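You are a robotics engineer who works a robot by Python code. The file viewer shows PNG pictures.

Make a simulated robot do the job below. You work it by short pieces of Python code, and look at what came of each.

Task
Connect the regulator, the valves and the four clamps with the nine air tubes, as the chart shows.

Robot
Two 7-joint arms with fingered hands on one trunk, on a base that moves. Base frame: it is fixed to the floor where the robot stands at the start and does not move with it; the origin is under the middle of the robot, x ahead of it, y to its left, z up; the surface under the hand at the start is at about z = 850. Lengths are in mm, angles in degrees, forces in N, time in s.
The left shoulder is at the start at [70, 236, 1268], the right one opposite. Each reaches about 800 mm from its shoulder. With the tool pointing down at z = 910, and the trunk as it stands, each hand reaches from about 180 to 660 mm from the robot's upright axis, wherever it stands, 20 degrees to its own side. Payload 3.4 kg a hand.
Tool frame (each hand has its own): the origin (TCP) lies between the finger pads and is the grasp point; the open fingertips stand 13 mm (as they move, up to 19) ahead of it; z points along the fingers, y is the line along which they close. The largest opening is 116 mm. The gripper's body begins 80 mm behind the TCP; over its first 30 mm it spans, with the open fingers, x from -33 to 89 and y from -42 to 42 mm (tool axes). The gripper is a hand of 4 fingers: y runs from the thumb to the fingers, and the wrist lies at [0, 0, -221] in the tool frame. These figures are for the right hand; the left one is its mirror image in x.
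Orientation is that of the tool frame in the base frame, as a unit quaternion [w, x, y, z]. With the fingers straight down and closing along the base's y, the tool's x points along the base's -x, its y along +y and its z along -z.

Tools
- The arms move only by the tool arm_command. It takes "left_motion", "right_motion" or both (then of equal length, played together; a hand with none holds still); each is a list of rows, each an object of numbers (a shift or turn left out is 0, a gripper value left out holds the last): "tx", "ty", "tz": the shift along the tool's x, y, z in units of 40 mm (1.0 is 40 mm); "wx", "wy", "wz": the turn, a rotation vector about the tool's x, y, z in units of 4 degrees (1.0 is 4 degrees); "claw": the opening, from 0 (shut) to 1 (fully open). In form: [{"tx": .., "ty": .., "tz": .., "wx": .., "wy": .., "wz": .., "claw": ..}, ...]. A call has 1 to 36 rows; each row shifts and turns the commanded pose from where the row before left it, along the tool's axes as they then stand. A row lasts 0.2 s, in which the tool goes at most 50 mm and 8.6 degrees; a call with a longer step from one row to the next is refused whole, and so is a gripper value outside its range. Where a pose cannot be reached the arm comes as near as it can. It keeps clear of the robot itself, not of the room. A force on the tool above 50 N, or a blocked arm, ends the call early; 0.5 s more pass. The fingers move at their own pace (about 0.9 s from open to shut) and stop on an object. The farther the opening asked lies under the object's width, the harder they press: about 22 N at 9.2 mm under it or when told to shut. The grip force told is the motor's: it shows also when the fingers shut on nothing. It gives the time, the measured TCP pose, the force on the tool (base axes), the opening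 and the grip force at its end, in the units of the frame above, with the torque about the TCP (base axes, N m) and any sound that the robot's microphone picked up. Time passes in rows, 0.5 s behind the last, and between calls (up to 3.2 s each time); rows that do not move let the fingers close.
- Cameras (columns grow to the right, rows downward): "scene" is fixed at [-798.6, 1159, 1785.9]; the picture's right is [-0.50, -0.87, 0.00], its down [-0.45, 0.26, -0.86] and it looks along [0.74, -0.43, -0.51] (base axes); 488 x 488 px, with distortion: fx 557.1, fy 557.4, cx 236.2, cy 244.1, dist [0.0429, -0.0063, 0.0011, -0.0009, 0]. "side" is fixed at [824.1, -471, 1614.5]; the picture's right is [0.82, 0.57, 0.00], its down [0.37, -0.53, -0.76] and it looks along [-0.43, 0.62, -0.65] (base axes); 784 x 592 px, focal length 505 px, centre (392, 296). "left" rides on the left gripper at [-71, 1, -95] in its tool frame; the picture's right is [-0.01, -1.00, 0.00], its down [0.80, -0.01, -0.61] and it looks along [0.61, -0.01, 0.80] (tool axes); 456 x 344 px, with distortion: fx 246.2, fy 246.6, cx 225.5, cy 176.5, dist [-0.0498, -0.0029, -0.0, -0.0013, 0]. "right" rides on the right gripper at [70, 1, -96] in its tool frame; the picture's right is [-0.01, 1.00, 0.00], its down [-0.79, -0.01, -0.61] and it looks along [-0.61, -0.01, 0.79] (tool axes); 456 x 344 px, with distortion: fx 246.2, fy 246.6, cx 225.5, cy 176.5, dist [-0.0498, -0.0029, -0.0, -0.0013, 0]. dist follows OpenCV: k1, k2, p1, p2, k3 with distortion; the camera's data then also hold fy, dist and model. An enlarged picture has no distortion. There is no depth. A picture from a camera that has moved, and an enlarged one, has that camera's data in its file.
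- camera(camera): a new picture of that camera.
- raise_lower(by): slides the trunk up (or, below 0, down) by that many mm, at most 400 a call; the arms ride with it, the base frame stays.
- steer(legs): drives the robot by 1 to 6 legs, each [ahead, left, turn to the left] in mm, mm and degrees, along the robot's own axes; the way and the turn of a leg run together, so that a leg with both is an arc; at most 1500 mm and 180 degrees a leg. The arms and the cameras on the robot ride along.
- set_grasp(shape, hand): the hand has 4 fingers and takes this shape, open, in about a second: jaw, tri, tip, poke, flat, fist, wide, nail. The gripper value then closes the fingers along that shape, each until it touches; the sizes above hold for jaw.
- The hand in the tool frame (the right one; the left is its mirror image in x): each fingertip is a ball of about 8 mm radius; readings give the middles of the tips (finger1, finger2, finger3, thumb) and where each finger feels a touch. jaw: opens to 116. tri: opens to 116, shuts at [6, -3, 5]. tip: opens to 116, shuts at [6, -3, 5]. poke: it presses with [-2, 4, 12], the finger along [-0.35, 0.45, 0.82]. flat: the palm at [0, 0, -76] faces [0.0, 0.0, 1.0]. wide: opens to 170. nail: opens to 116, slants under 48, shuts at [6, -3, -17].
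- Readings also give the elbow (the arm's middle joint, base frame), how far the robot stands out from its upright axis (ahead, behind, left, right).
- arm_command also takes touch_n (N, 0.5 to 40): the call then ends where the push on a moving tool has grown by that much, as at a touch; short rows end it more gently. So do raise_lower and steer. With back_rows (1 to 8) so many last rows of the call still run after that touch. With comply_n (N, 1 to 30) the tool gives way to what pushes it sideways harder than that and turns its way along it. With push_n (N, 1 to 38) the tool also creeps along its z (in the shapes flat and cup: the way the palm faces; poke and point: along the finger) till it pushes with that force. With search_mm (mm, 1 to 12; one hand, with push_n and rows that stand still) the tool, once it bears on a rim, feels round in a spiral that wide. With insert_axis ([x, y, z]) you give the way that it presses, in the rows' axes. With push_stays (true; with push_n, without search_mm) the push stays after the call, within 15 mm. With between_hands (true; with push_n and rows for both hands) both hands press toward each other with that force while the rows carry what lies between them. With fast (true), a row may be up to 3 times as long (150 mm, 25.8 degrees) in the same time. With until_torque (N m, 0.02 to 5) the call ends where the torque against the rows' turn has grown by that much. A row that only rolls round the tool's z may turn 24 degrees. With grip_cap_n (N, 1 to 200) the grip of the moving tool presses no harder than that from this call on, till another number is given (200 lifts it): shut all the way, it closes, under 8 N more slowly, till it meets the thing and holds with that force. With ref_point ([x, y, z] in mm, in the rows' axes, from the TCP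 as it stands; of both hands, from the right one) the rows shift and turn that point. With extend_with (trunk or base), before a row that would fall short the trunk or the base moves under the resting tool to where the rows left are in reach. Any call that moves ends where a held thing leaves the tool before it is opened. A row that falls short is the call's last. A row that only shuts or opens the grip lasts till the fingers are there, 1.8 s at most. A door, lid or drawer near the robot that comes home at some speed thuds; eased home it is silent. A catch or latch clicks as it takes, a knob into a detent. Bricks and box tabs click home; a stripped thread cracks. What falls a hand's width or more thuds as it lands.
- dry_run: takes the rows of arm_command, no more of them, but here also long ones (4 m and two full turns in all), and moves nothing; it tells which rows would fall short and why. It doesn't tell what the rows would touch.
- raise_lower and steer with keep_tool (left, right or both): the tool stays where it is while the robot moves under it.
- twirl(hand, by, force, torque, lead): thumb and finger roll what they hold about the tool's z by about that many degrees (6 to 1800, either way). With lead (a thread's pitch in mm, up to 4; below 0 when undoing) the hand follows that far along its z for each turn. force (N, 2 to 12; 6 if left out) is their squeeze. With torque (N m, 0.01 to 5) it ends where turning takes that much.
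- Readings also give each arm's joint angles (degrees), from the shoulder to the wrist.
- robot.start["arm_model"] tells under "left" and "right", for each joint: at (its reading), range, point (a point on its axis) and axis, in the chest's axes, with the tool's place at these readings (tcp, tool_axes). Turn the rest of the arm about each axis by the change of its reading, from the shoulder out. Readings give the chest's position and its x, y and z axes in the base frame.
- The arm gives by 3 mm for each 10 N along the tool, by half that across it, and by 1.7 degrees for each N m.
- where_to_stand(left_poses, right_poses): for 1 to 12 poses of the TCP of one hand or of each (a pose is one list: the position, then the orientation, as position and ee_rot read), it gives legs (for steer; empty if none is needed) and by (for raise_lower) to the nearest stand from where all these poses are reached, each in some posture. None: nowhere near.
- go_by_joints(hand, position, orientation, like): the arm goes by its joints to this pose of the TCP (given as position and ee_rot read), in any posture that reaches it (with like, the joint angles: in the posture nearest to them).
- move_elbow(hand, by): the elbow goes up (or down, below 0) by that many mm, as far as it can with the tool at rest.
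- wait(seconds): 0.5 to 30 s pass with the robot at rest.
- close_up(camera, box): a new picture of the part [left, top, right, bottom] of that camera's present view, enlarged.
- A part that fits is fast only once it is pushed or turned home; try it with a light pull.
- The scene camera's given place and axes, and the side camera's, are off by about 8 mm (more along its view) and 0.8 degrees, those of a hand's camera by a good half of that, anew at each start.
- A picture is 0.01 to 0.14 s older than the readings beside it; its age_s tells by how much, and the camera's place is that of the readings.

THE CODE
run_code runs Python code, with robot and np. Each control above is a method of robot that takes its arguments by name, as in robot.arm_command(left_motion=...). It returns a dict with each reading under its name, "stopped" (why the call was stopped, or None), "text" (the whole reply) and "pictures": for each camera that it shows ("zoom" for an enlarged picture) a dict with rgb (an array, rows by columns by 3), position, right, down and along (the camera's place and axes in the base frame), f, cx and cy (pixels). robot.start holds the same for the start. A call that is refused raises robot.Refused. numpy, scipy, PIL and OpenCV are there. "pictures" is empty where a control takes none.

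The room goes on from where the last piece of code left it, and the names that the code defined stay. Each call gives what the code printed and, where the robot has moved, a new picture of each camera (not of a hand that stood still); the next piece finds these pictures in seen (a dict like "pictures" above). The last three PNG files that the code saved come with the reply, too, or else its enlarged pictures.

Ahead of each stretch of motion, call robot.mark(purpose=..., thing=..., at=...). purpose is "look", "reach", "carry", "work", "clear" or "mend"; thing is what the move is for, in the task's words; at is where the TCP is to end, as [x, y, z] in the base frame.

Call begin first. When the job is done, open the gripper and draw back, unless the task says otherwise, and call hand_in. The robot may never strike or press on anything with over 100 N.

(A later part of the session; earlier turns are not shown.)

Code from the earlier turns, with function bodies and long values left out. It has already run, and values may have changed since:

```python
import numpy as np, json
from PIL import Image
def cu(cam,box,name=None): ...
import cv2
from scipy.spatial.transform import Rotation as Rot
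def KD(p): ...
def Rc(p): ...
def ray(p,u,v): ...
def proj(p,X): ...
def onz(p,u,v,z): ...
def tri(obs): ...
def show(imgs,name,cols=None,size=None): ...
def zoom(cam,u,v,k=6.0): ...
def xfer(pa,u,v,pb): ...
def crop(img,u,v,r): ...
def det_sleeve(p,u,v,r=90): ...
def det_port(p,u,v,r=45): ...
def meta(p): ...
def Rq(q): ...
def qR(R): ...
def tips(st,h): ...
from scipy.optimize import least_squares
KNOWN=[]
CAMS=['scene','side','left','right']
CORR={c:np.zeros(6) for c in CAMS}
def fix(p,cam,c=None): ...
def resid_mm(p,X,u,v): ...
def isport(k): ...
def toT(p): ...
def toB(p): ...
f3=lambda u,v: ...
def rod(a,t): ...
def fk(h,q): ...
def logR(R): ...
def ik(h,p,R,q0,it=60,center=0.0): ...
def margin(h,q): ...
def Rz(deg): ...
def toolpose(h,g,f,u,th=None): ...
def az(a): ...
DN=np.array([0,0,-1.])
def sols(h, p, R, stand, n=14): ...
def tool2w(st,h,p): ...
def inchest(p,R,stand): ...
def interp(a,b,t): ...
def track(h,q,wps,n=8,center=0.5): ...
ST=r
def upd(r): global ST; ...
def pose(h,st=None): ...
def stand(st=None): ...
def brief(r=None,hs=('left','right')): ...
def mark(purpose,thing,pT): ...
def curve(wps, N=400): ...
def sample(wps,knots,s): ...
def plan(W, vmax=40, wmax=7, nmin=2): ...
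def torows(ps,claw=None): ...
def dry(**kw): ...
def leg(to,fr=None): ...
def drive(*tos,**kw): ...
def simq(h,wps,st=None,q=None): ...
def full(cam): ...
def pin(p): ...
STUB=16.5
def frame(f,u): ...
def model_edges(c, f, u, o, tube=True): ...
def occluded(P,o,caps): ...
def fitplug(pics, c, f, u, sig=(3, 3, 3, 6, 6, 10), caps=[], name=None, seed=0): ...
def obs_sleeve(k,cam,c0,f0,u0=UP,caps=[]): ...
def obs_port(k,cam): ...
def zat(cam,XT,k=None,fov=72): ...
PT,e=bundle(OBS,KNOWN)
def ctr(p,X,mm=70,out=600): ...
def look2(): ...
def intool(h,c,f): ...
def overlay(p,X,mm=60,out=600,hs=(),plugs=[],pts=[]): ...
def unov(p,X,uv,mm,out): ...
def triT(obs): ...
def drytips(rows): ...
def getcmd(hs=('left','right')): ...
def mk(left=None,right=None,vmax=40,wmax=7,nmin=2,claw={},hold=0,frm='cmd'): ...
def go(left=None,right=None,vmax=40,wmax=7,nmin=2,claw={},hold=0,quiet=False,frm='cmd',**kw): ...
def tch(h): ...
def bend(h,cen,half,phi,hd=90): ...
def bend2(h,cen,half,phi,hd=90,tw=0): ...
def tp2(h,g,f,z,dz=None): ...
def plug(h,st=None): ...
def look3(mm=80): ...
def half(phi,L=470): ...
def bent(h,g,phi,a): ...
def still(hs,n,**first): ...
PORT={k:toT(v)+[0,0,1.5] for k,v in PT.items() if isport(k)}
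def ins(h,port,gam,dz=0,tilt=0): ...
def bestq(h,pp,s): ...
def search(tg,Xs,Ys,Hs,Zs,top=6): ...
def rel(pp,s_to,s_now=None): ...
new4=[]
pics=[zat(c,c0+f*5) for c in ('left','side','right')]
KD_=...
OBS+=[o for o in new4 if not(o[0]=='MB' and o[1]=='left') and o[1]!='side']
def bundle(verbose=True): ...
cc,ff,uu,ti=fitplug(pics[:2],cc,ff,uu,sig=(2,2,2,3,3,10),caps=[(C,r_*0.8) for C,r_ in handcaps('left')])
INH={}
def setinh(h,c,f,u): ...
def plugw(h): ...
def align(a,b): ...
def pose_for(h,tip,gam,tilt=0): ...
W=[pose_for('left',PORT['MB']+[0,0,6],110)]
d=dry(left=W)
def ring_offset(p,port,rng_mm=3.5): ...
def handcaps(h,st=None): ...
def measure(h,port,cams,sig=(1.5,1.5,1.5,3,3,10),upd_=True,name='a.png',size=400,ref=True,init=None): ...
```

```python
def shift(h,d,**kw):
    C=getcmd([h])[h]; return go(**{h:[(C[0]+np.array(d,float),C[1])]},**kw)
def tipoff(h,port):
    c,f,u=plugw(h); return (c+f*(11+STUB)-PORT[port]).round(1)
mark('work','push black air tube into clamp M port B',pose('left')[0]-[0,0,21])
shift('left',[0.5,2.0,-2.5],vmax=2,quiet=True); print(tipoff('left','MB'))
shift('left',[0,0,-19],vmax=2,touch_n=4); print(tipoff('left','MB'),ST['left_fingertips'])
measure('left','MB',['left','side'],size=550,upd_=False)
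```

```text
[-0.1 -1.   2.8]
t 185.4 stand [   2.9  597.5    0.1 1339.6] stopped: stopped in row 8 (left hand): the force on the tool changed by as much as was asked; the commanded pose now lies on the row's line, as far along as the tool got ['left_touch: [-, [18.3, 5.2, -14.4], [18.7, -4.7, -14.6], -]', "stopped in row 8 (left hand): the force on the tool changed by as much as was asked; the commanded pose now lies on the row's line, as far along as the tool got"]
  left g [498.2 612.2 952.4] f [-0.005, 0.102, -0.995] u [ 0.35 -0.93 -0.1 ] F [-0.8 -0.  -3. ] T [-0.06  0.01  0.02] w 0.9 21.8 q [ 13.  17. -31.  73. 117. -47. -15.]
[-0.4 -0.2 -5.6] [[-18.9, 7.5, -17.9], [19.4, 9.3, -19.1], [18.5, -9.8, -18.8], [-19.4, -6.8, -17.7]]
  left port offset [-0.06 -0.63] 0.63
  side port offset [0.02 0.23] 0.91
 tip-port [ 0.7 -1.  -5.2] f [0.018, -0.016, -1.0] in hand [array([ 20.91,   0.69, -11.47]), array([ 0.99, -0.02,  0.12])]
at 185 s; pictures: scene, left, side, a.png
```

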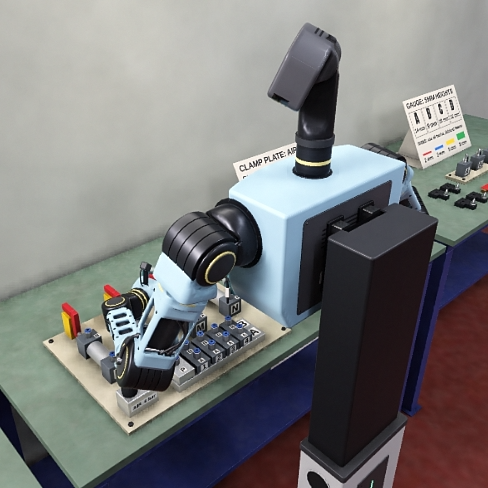

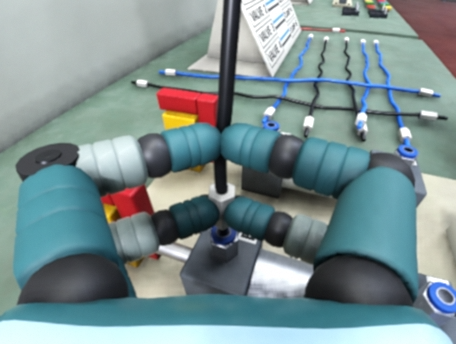

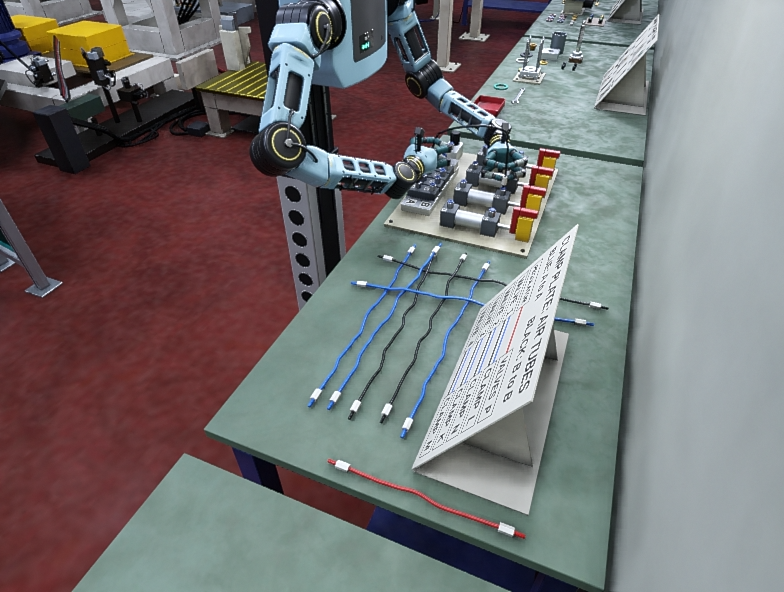

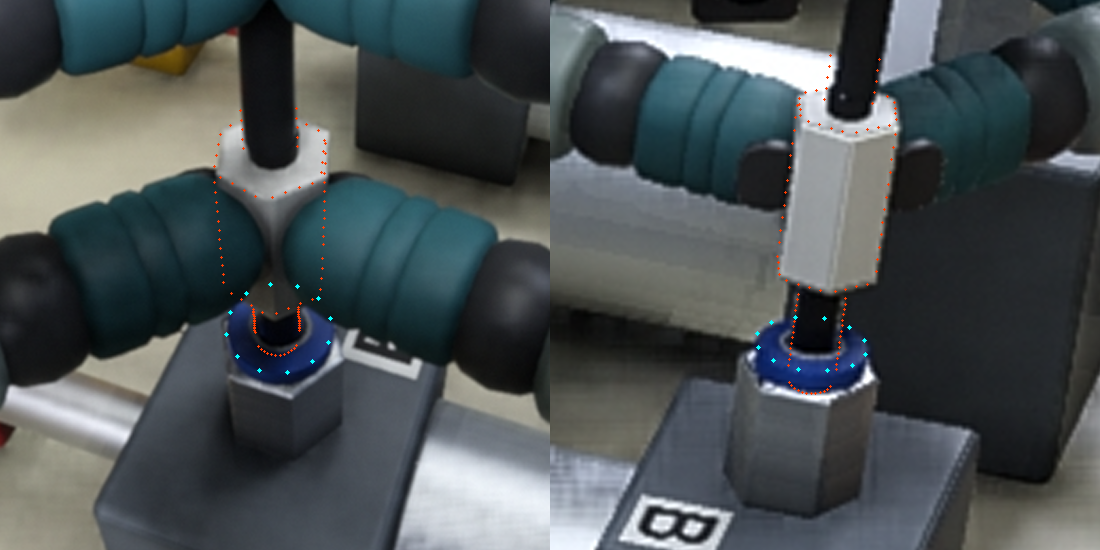

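```python
for i in range(4):
    r=shift('left',[0,0,-3],vmax=2,touch_n=12); print(tipoff('left','MB'),ST['left_fingertips'][1:3])
    if r['stopped'] or toT(r['left_ft_force'])[2]>12: break
measure('left','MB',['left','side'],size=550,upd_=False)
```

```text
t 186.5 stand [   2.9  597.6    0.1 1339.8] stopped: None ['left_touch: [-, [17.7, 4.7, -14.5], [18.7, -4.5, -13.9], -]']
  left g [498.7 613.1 952.3] f [-0.004, 0.103, -0.995] u [ 0.34 -0.93 -0.1 ] F [0.4 0.3 3.1] T [ 0.1  -0.01  0.02] w 0.9 21.9 q [ 14.  17. -31.  72. 117. -47. -15.]
[ 0.1  0.8 -5.7] [[19.4, 9.3, -19.1], [18.5, -9.8, -18.8]]
t 187.6 stand [   2.9  597.6    0.1 1339.7] stopped: None ['left_touch: [-, [17.9, 5.3, -15.0], [19.3, -4.9, -13.7], -]']
  left g [499.9 611.4 949. ] f [-0.004, 0.103, -0.995] u [ 0.34 -0.93 -0.1 ] F [0.9 0.3 6. ] T [0.09 0.04 0.03] w 0.9 21.7 q [ 14.  17. -31.  71. 117. -48. -16.]
[ 1.3 -0.9 -9. ] [[19.4, 9.3, -19.1], [18.5, -9.8, -18.8]]
t 188.7 stand [   2.9  597.6    0.1 1339.7] stopped: None ['left_touch: [-, [18.2, 5.1, -14.9], [19.2, -5.0, -13.7], -]']
  left g [498.3 611.6 948.3] f [-0.004, 0.105, -0.994] u [ 0.35 -0.93 -0.1 ] F [-0.2  1.2  9.6] T [ 0.15  0.03 -0.01] w 0.8 21.9 q [ 14.  16. -30.  71. 117. -48. -16.]
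[-0.3 -0.7 -9.7] [[19.4, 9.3, -19.1], [19.1, -8.9, -19.9]]
t 190.0 stand [   2.9  597.5    0.1 1339.7] stopped: None ['left_touch: [-, [17.8, 4.8, -15.5], [18.7, -4.8, -14.0], -]', 'heard: snap']
  left g [498.7 611.7 943.9] f [-0.003, 0.104, -0.995] u [ 0.35 -0.93 -0.1 ] F [0.6 2.3 8.3] T [ 0.12  0.04 -0.03] w 0.8 22.0 q [ 14.  16. -30.  70. 117. -48. -17.]
[  0.1  -0.6 -14.1] [[19.4, 9.3, -19.1], [19.1, -8.9, -19.9]]
  left port offset [-0.36  1.95] 0.08
  side port offset [0.05 0.42] 0.78
 tip-port [  1.   -0.8 -13.3] f [0.033, -0.059, -0.998] in hand [array([ 20.77,   0.74, -13.4 ]), array([ 0.99, -0.02,  0.16])]
at 190 s; pictures: scene, right, left, side, a.png
```

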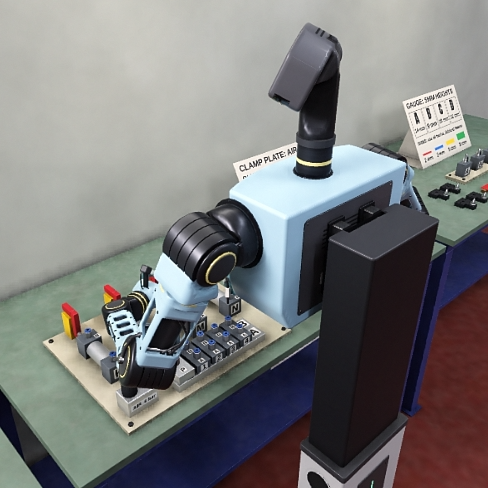

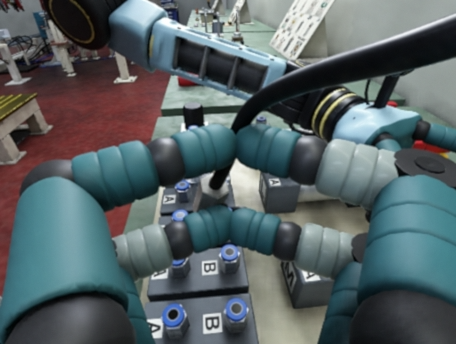

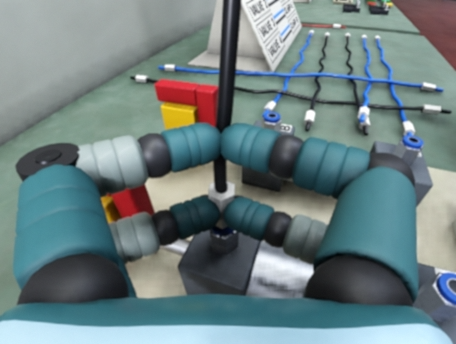

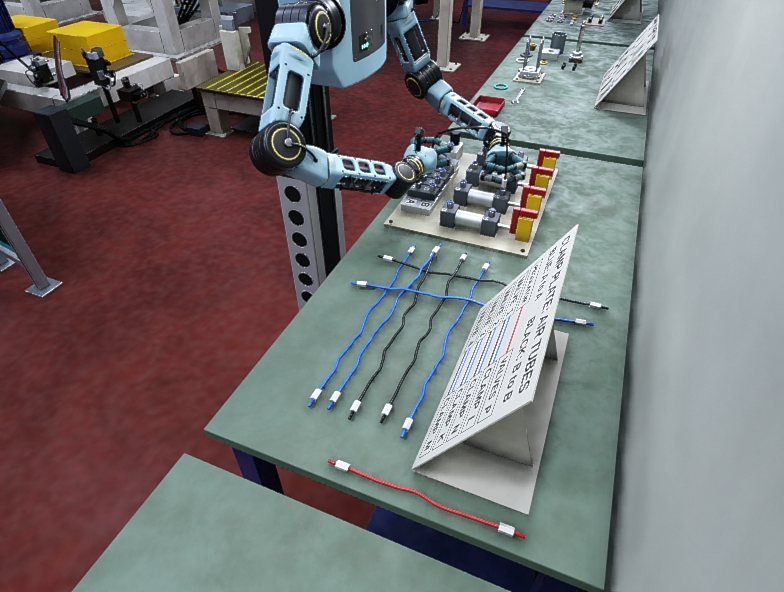

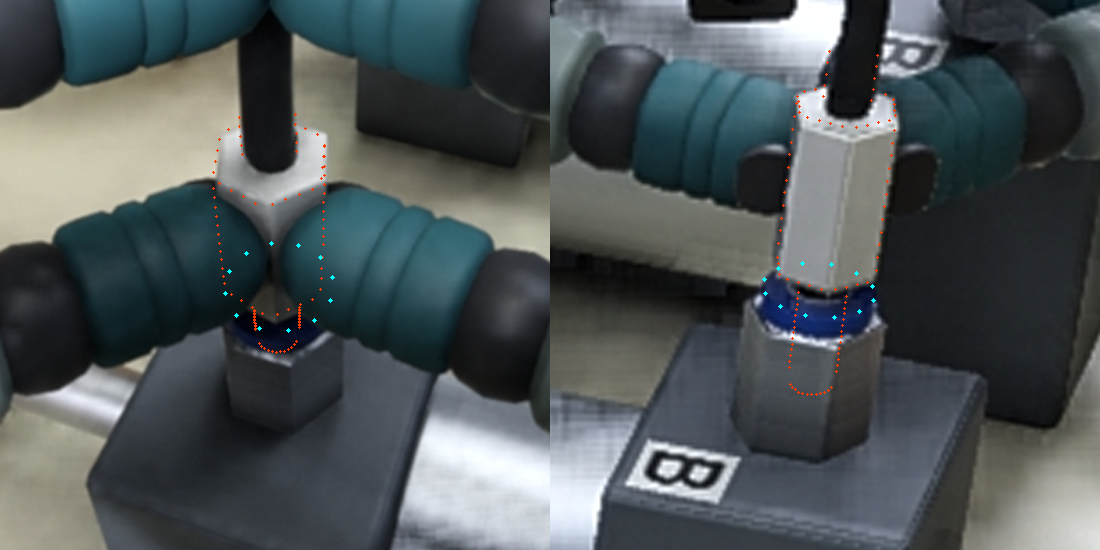

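```python
r=shift('left',[0,0,7],vmax=2.5,touch_n=13); print(tipoff('left','MB'))
Fz=toT(r['left_ft_force'])[2]
if Fz<-1.5 and tipoff('left','MB')[2]<-11.5:
    mark('clear','clamp M port B',pose('left')[0]+az(110)*60+[0,0,60])
    r=upd(robot.arm_command(left_motion=[{'claw':0.2}]))
    C=getcmd(['left'])['left']; go(left=[(C[0]+az(110)*30+[0,0,8],C[1]),(C[0]+az(110)*75+[0,0,70],C[1])],vmax=25)
for c in CAMS: full(c)
a=cu('side',[400,100,560,220],'b.png')
g,f,z=plug('right'); show([overlay(zat(c,g,fov=100),g,90,450) for c in ('right','side','scene')],'a.png')
```

```text
t 191.5 stand [   2.9  597.5    0.1 1339.5] stopped: None ['left_touch: [-, [17.8, 4.8, -14.3], [19.1, -5.2, -14.4], -]']
  left g [499.5 613.5 947.1] f [-0.004, 0.1, -0.995] u [ 0.35 -0.93 -0.1 ] F [ 0.4  0.4 -8.4] T [-0.09  0.02 -0.01] w 0.3 22.3 q [ 13.  16. -30.  71. 117. -48. -16.]
[  0.9   1.  -11. ]
at 191 s; pictures: scene, right, left, side, b.png, a.png
```

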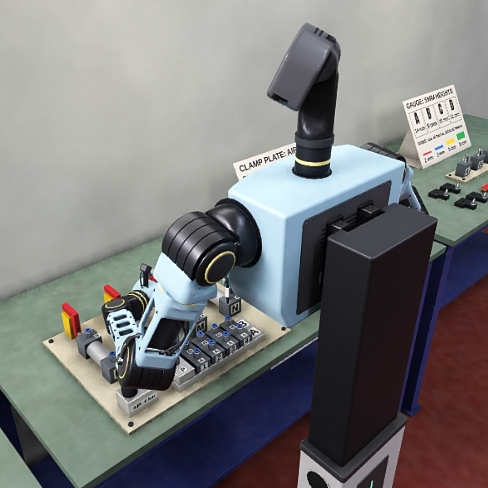

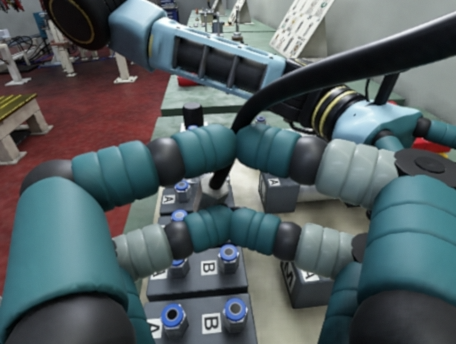

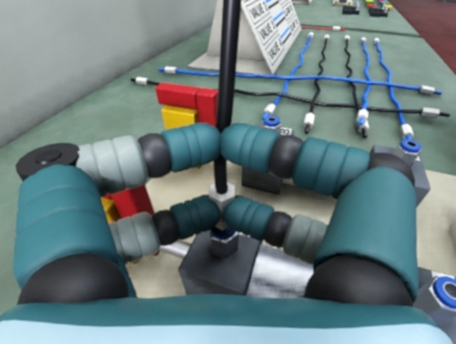

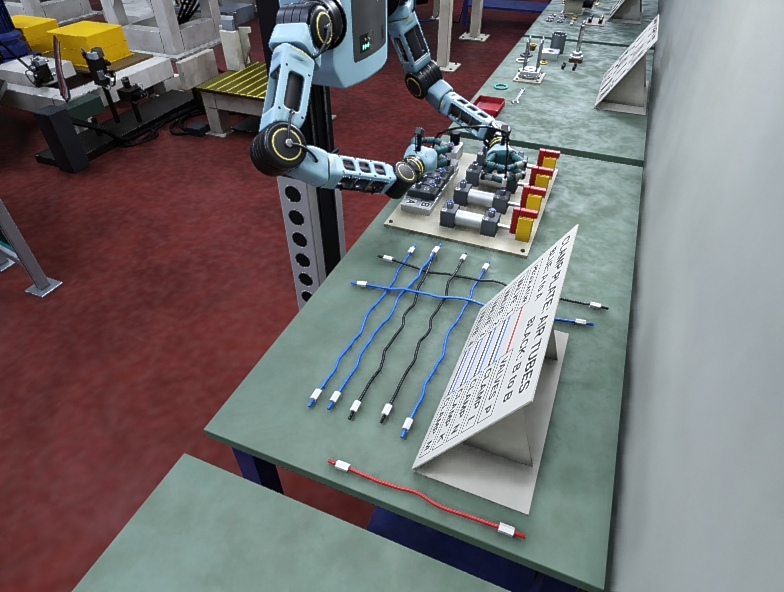

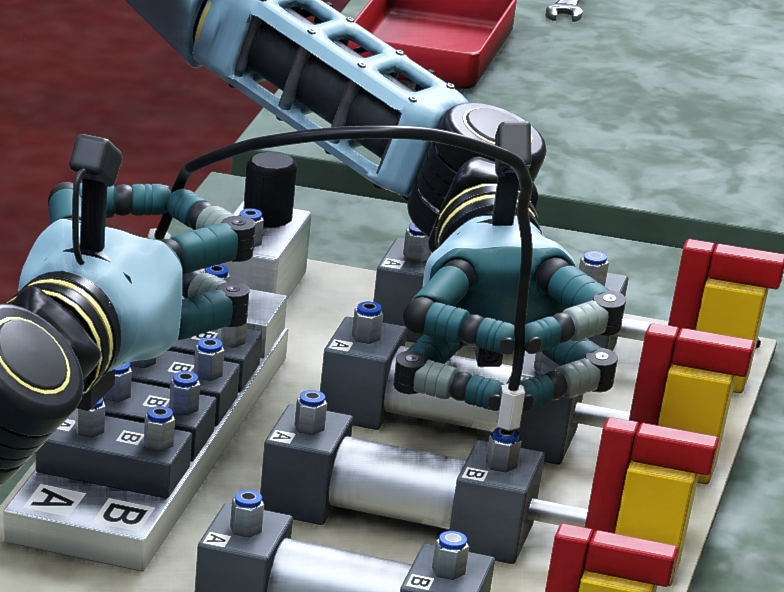

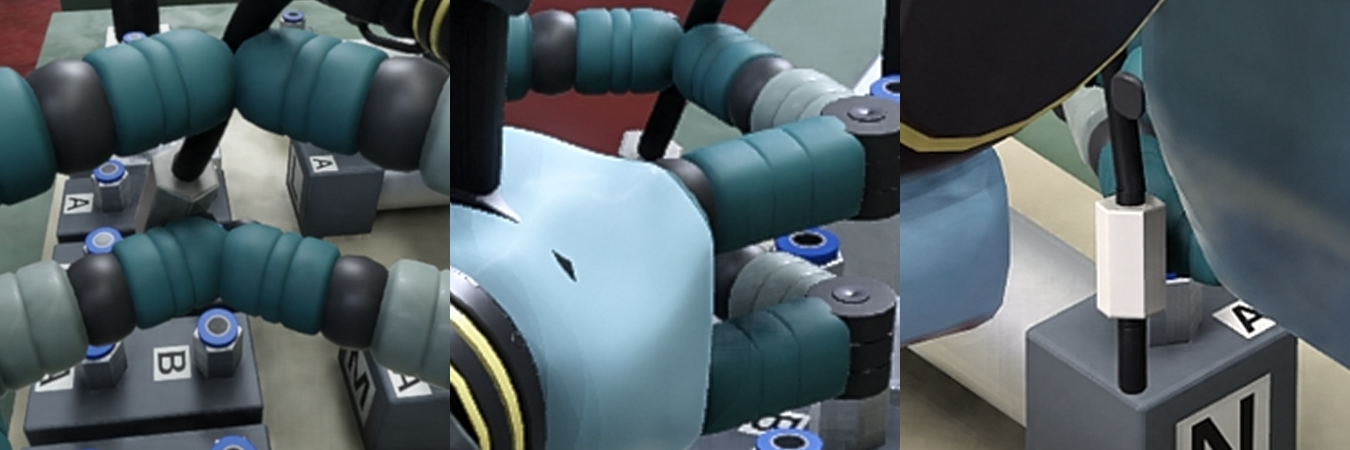

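```python
mark('clear','clamp M port B',pose('left')[0]+az(110)*75+[0,0,70])
shift('left',[0,0,-3],vmax=2,quiet=True)
r=upd(robot.arm_command(left_motion=[{'claw':0.2}]))
C=getcmd(['left'])['left']; go(left=[(C[0]+az(110)*30+[0,0,8],C[1]),(C[0]+az(110)*75+[0,0,70],C[1])],vmax=25)
for c in CAMS: full(c)
def seated(port,cams,name='c.png',size=300):
    c0=PORT[port]+[0,0,13]; pics=[]
    for cam in cams:
        p=zat(cam,c0,fov=70)
        if p is not None: pics.append(p)
    show([overlay(p,c0-[0,0,6],60,size) for p in pics],name)
seated('MB',['left','side'],size=400)
g,f,z=plug('right'); c0=g+[-8,10,5]
pics=[zat(c,c0,fov=90) for c in ('right','scene','left')]
cc,ff,uu,ti=fitplug([p for p in pics if p],c0,np.array([-.3,.15,-1]),az(90),sig=(4,4,4,8,8,20),caps=handcaps('right')); print(cc,ff,intool('right',cc,ff)); show(ti,'a.png',size=400)
```

```text
t 195.4 stand [   2.9  597.5    0.1 1340.2] stopped: None []
  left g [ 474.   682.6 1015. ] f [-0.005, 0.102, -0.995] u [ 0.35 -0.93 -0.1 ] F [ 0.3 -0.6 -0.7] T [0.04 0.   0.02] w 23.8 0.1 q [  6.  32. -25.  93. 119. -47.  -4.]
[ 301.2   574.57 1012.93] [-0.28  0.24 -0.93] (array([-18.01, -10.61,  -5.72]), array([-0.93, -0.3 ,  0.22]))
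at 195 s; pictures: scene, right, left, side, c.png, a.png
```

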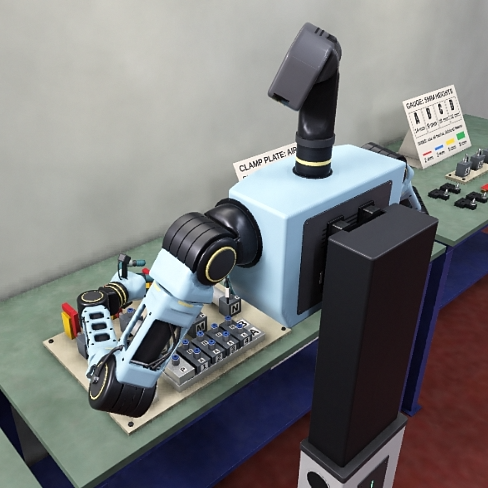

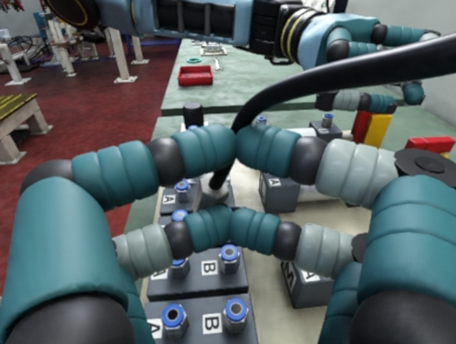

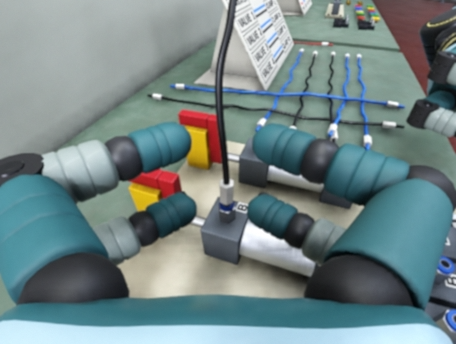

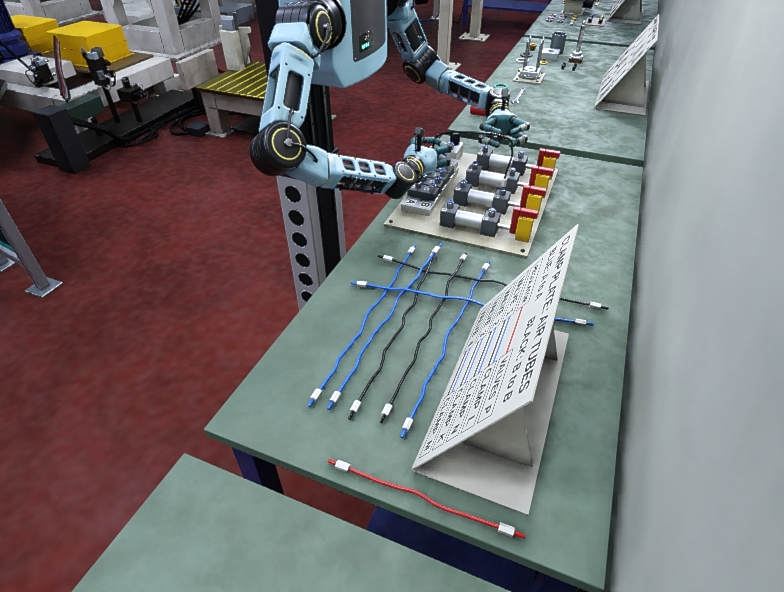

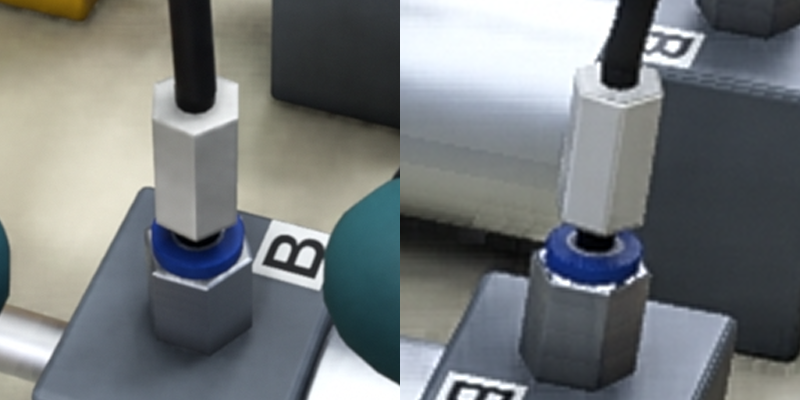

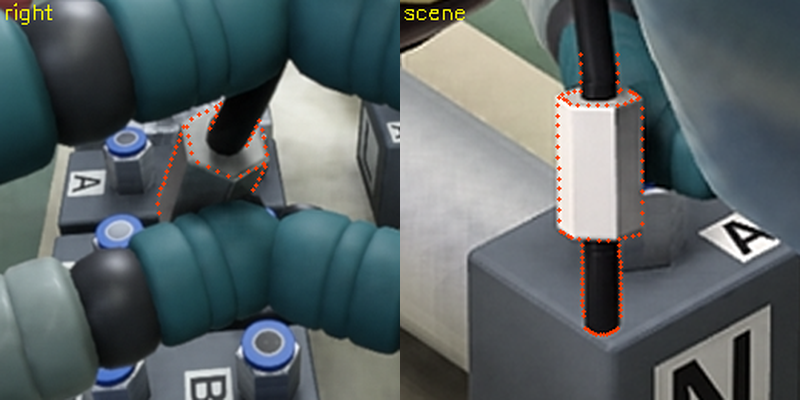

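```python
c0=PORT['MB']+[0,0,14]; c_,f_,u_,ti=fitplug([zat(c,c0) for c in ('left','side')],c0,DN,az(110),sig=(2,1,1,2,2,15)); print('seated centre',c_-PORT['MB'],f_)
setinh('right',cc,ff,uu)
def pose_part(h,tip,frac,Rnow=None):
    R=pose(h)[1] if Rnow is None else Rnow; c,f,u=INH[h]; Ra=Rot.from_rotvec(logR(align(R@f,DN))*frac).as_matrix(); R=Ra@R
    return np.array(tip,float)-R@(c+f*(11+STUB)),R
W=[pose_part('right',PORT['B4']+[0,0,14],0.55)]
d=dry(right=W)
if 'short' not in d['text']:
    mark('carry','black air tube into valve 4 port B',W[0][0]); go(right=W,vmax=10,wmax=2.5); print(ST['right_fingertips'])
    for c in CAMS: full(c)
    measure('right','B4',['right','scene'],sig=(4,4,4,8,8,20),size=500)
```

```text
seated centre [ 0.37 -0.18 16.59] [ 0.02 -0.03 -1.  ]
4 rows; every row is in reach
right fingertips at the last pose, as now bent (base frame): [[196.0, 612.0, 1007.0], [200.0, 603.0, 970.0], [190.0, 603.0, 968.0], [183.0, 610.0, 1004.0]]
t 197.3 stand [   2.9  597.5    0.1 1340. ] stopped: None []
  right g [325.9 551.9 967.6] f [0.155, -0.143, -0.978] u [ 0.09  0.99 -0.13] F [ 0.   0.  -0.4] T [ 0.01  0.01 -0.06] w 0.0 9.8 q [  2.  50. -48. 105. 140. -41. -35.]
[[18.9, 7.9, -15.8], [-19.2, 4.7, -21.0], [-19.0, -6.6, -18.7], [19.5, -5.7, -15.9]]
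  right port offset [-0.09  2.8 ] 0.02
  scene port offset [-0.15  0.06] 1.09
 tip-port [-0.2 -1.5 15. ] f [-0.123, 0.067, -0.99] in hand [array([-16.91, -10.21,  -6.03]), array([-0.94, -0.29,  0.18])]
at 198 s; pictures: scene, right, side, a.png
```

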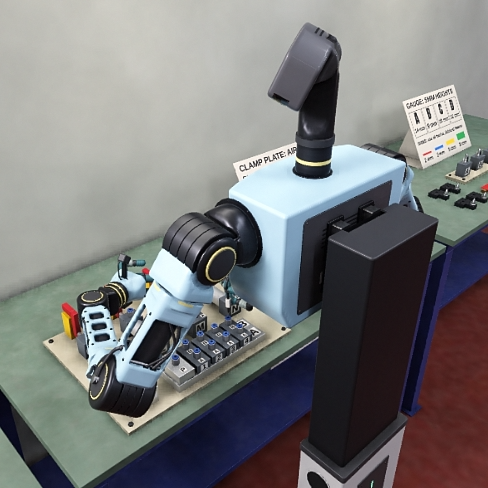

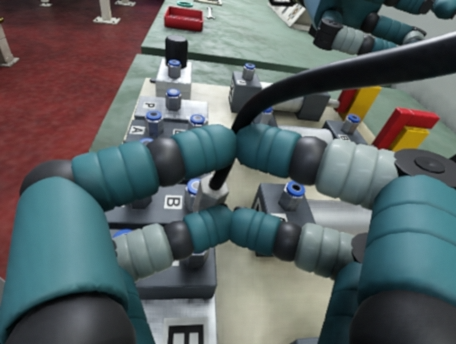

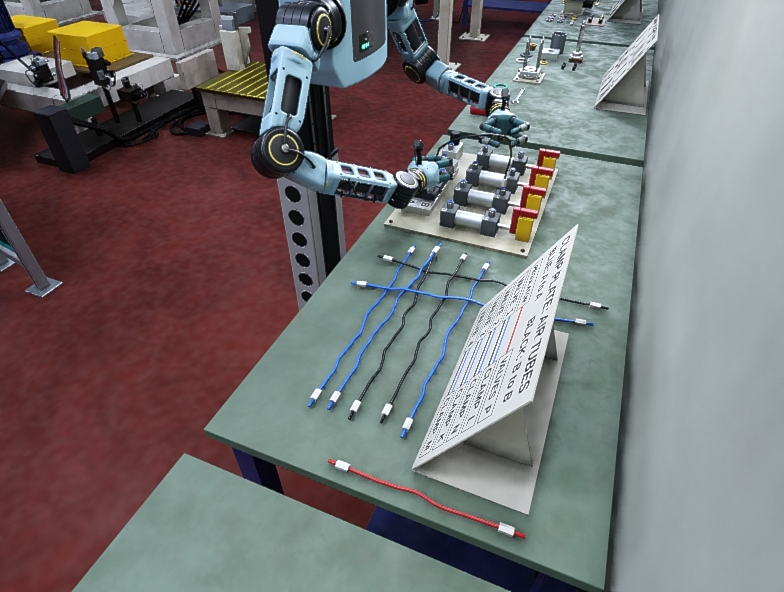

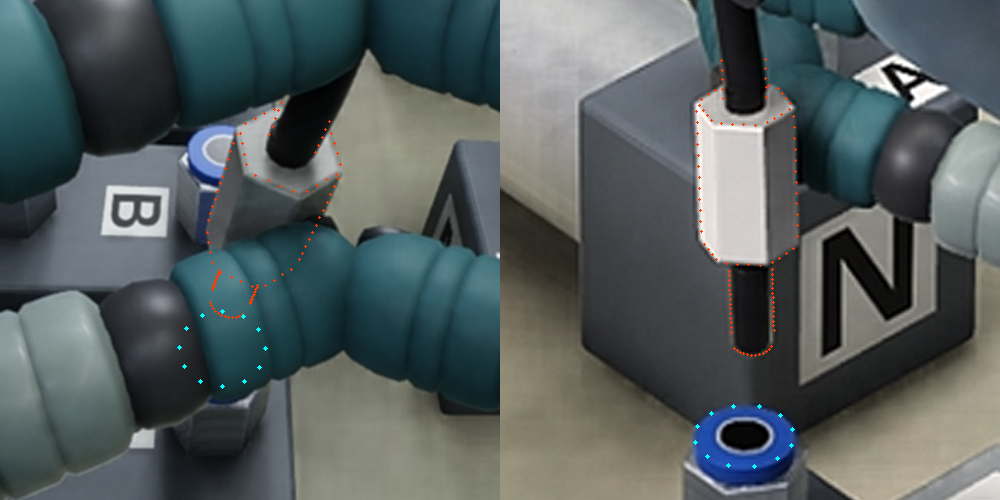

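```python
W=[pose_part('right',PORT['B4']+[0,0,4.5],0.9)]
d=dry(right=W)
if 'short' not in d['text']:
    go(right=W,vmax=5,wmax=2.5); print(ST['right_fingertips'])
    measure('right','B4',['right','scene'],sig=(2,2,2,4,4,10),size=500)
    print(toT(tips(ST,'right')).round(0), [(C.round(0).tolist()) for C,r_ in handcaps('right')[32:35]])
```

```text
3 rows; every row is in reach
right fingertips at the last pose, as now bent (base frame): [[187.0, 616.0, 998.0], [196.0, 605.0, 961.0], [186.0, 606.0, 958.0], [174.0, 614.0, 994.0]]
t 200.6 stand [   2.9  597.5    0.1 1340. ] stopped: None []
  right g [322.7 554.2 958.7] f [0.258, -0.198, -0.945] u [ 0.11  0.98 -0.18] F [ 0.  -0.7 -0.1] T [-0.   -0.02  0.01] w 0.0 10.2 q [  0.  50. -48. 106. 136. -37. -39.]
[[18.9, 7.9, -15.8], [-19.2, 4.7, -21.0], [-19.0, -6.6, -18.7], [19.5, -5.7, -15.9]]
  right port offset [ 0.88 -2.96] 0.04
  scene port offset [-0.15  0.25] 0.99
 tip-port [-0.6  0.1  4.4] f [-0.011, 0.025, -1.0] in hand [array([-16.77, -10.68,  -5.59]), array([-0.94, -0.29,  0.2 ])]
[[320. 558. 997.]
 [326. 545. 961.]
 [316. 548. 958.]
 [307. 558. 994.]] [[280.0, 532.0, 952.0], [274.0, 530.0, 950.0], [268.0, 527.0, 949.0]]
at 201 s; pictures: scene, right, side, a.png
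```

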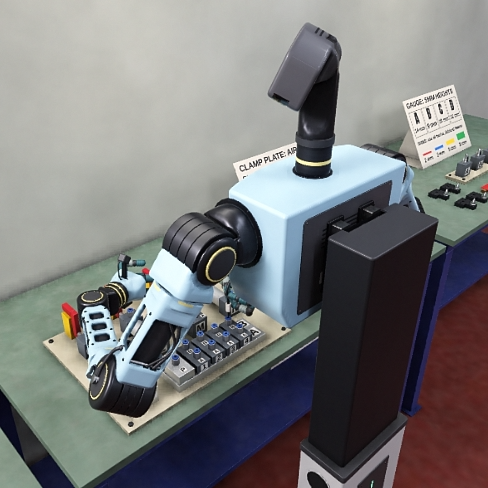

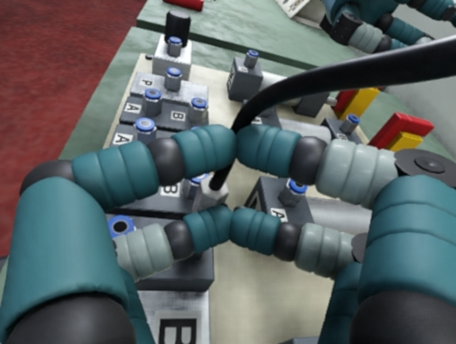

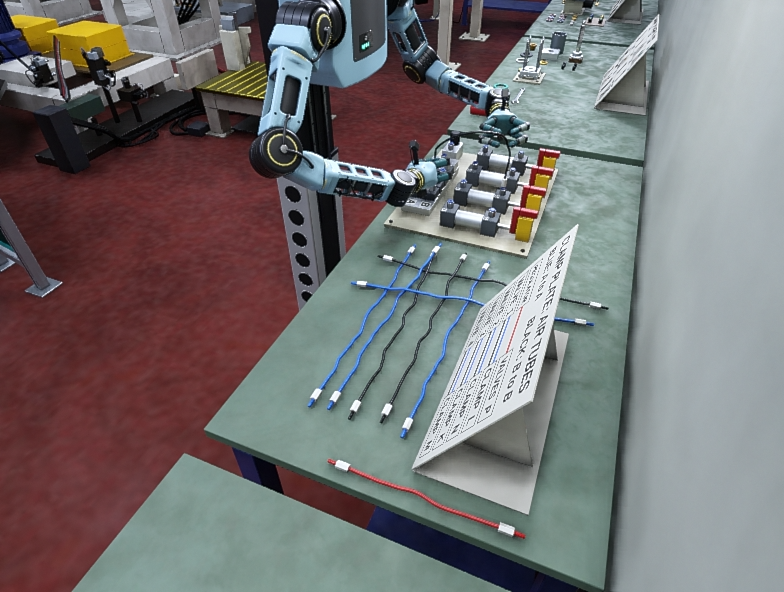

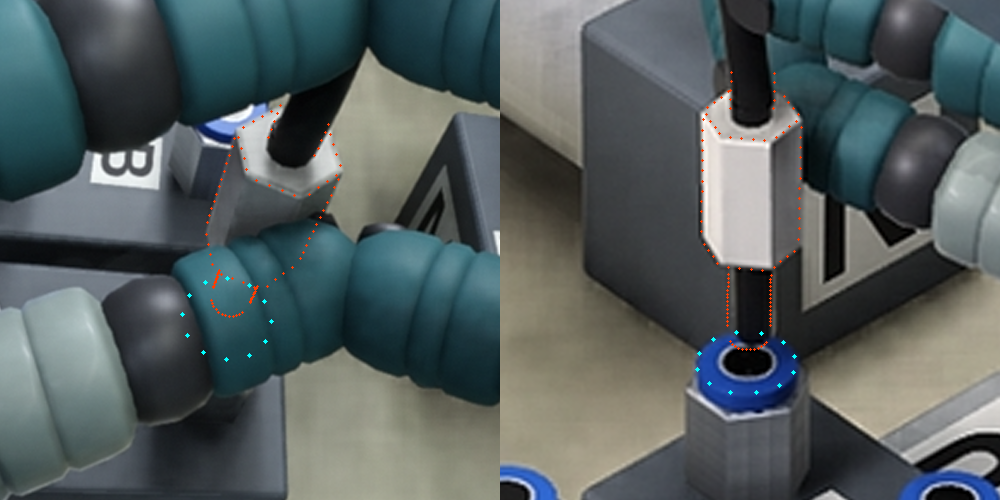

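```python
mark('work','push black air tube into valve 4 port B',pose('right')[0]-[0,0,18])
shift('right',[0.7,0.5,-2],vmax=2,quiet=True); print(tipoff('right','B4'))
r=shift('right',[0,0,-11],vmax=2.5,touch_n=9); print(tipoff('right','B4'),ST['right_fingertips'])
measure('right','B4',['right','scene'],sig=(4,1.5,1.5,4,4,10),size=500,upd_=False)
```

```text
[-0.1  0.6  3.3]
t 203.3 stand [   2.9  597.5    0.1 1339.6] stopped: None []
  right g [323.7 554.9 946.9] f [0.26, -0.201, -0.944] u [ 0.11  0.98 -0.18] F [-3.2 -2.9  3. ] T [ 0.01 -0.02 -0.04] w 0.0 22.1 q [  0.  48. -48. 103. 136. -39. -40.]
[ 0.4  0.7 -7.5] [[18.9, 7.9, -15.8], [-19.4, 4.1, -21.6], [-18.4, -5.6, -21.0], [19.5, -5.7, -15.9]]
  right port offset [-1.   -2.75] 0.07
  scene port offset [-0.33  0.28] 0.87
 tip-port [ 1.2 -1.4 -8.8] f [-0.015, -0.006, -1.0] in hand [array([-18.56, -10.04,  -6.56]), array([-0.94, -0.29,  0.17])]
at 203 s; pictures: scene, right, side, a.png
```

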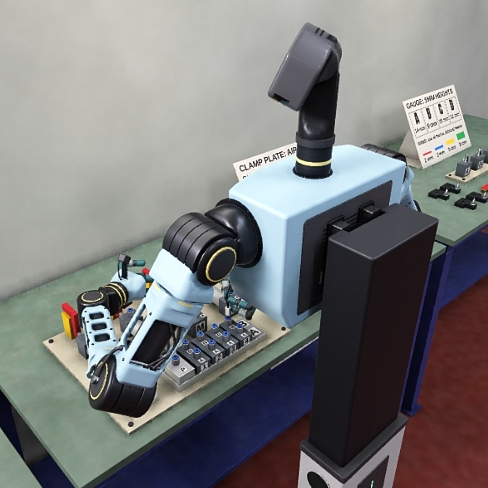

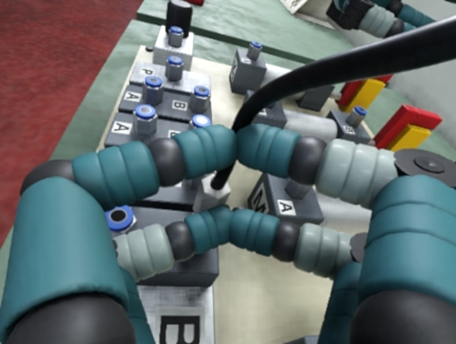

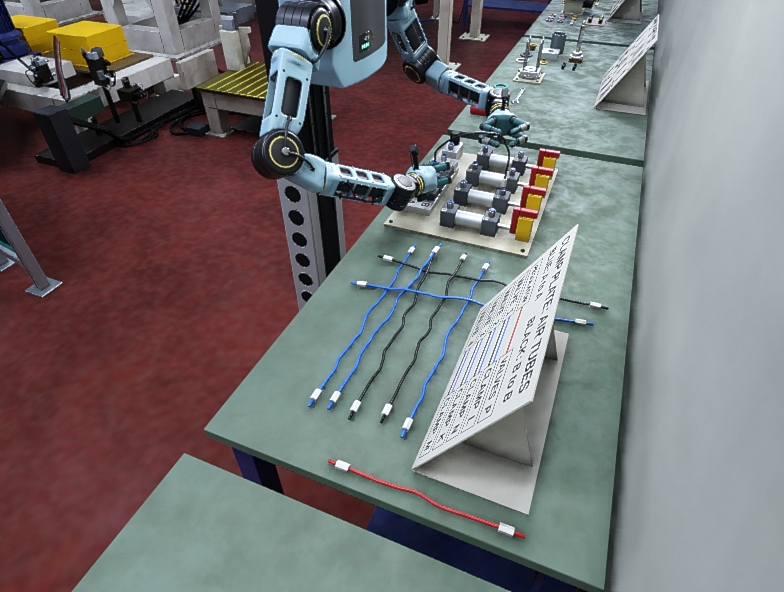

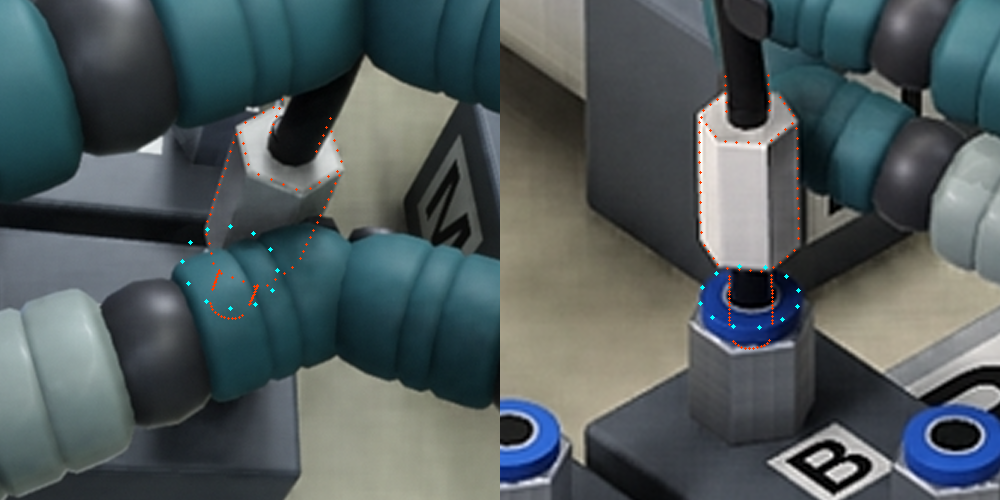

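```python
r=shift('right',[0,0,-7],vmax=2.5,touch_n=12); print(tipoff('right','B4'),ST['right_fingertips'])
measure('right','B4',['right','scene'],sig=(5,1.0,1.0,2,2,10),size=500,upd_=False,init=(PORT['B4']+[0,0,18],DN,plugw('right')[2]))
```

```text
t 204.9 stand [   2.9  597.5    0.1 1339.8] stopped: None []
  right g [323.9 555.9 942.6] f [0.261, -0.2, -0.944] u [ 0.11  0.98 -0.18] F [ 0.5 -1.1 10.1] T [-0.1   0.04  0.03] w 0.0 22.0 q [  0.  48. -48. 102. 136. -39. -41.]
[  0.6   1.7 -11.8] [[18.9, 7.9, -15.8], [-19.4, 4.1, -21.6], [-18.4, -5.6, -21.0], [19.5, -5.7, -15.9]]
  right port offset [ 0.52 -0.19] 0.1
  scene port offset [-0.4  0.3] 0.8
 tip-port [  1.1  -1.2 -10.7] f [0.001, 0.01, -1.0] in hand [array([-16.35,  -9.98,  -8.27]), array([-0.94, -0.28,  0.19])]
at 205 s; pictures: scene, right, side, a.png
```

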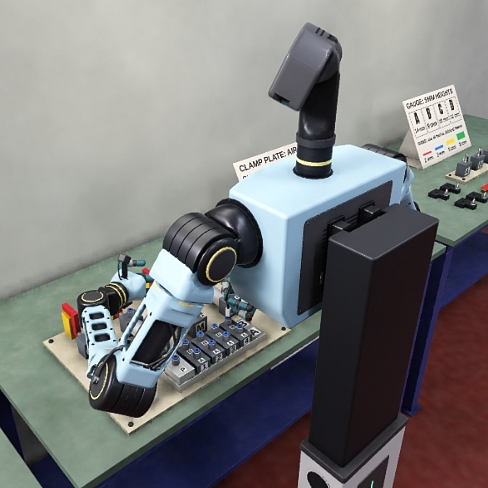

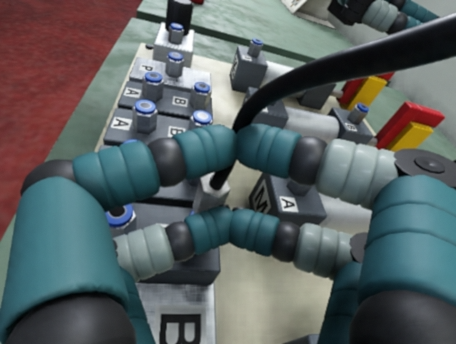

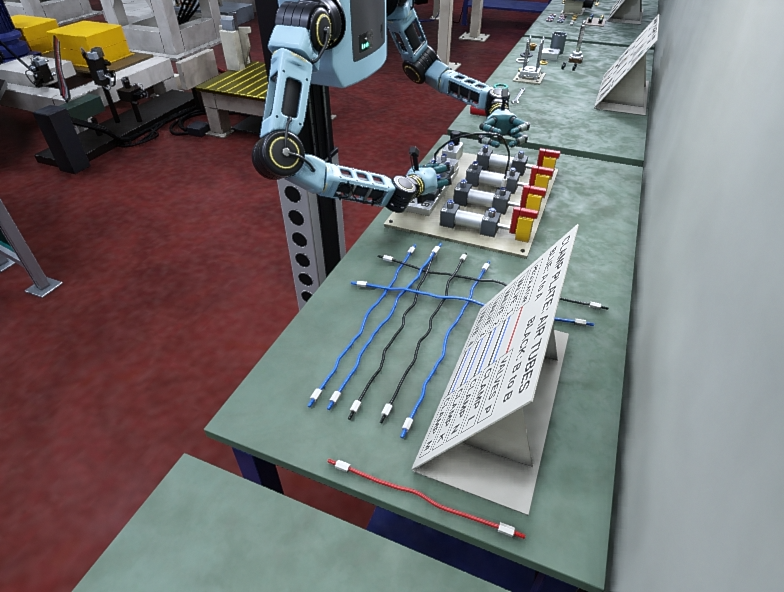

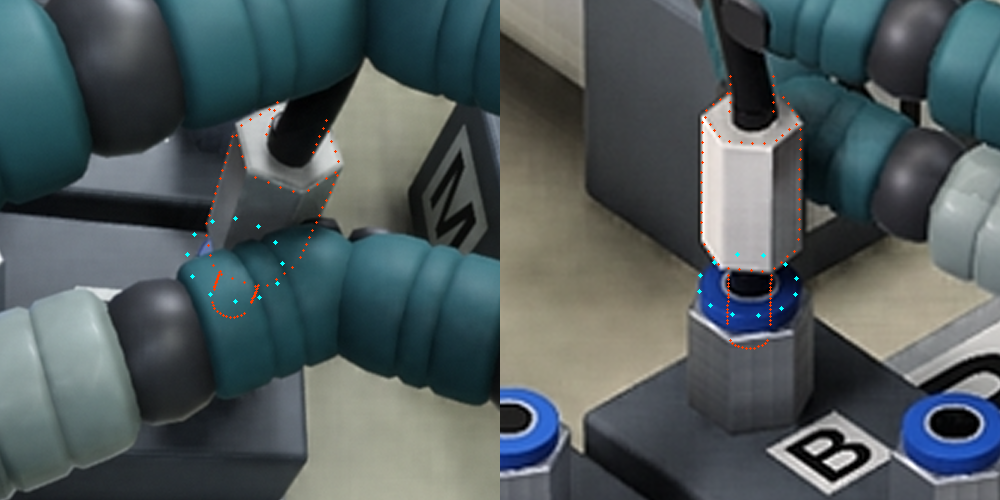

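```python
r=shift('right',[0,0,-4],vmax=2,touch_n=10); print(tipoff('right','B4'),ST['right_fingertips'])
measure('right','B4',['right','scene'],sig=(5,1.0,1.0,2,2,10),size=500,upd_=False,init=(PORT['B4']+[0,0,16],DN,plugw('right')[2]))
```

```text
t 206.0 stand [   2.9  597.5    0.1 1339.8] stopped: None ['heard: snap']
  right g [323.8 555.5 938.5] f [0.258, -0.198, -0.945] u [ 0.11  0.98 -0.18] F [ 0.5 -1.7  8.1] T [-0.11  0.06  0.01] w 0.0 22.0 q [  0.  47. -48. 101. 136. -40. -42.]
[  0.4   1.4 -15.8] [[18.9, 7.9, -15.8], [-19.4, 4.1, -21.6], [-18.4, -5.6, -21.0], [19.5, -5.7, -15.9]]
  right port offset [-0.07  0.88] 0.07
  scene port offset [-0.51  0.58] 0.63
 tip-port [ -0.2  -0.6 -15.1] f [-0.036, 0.018, -0.999] in hand [array([-16.56, -10.31,  -7.45]), array([-0.93, -0.31,  0.19])]
at 206 s; pictures: scene, right, side, a.png
```

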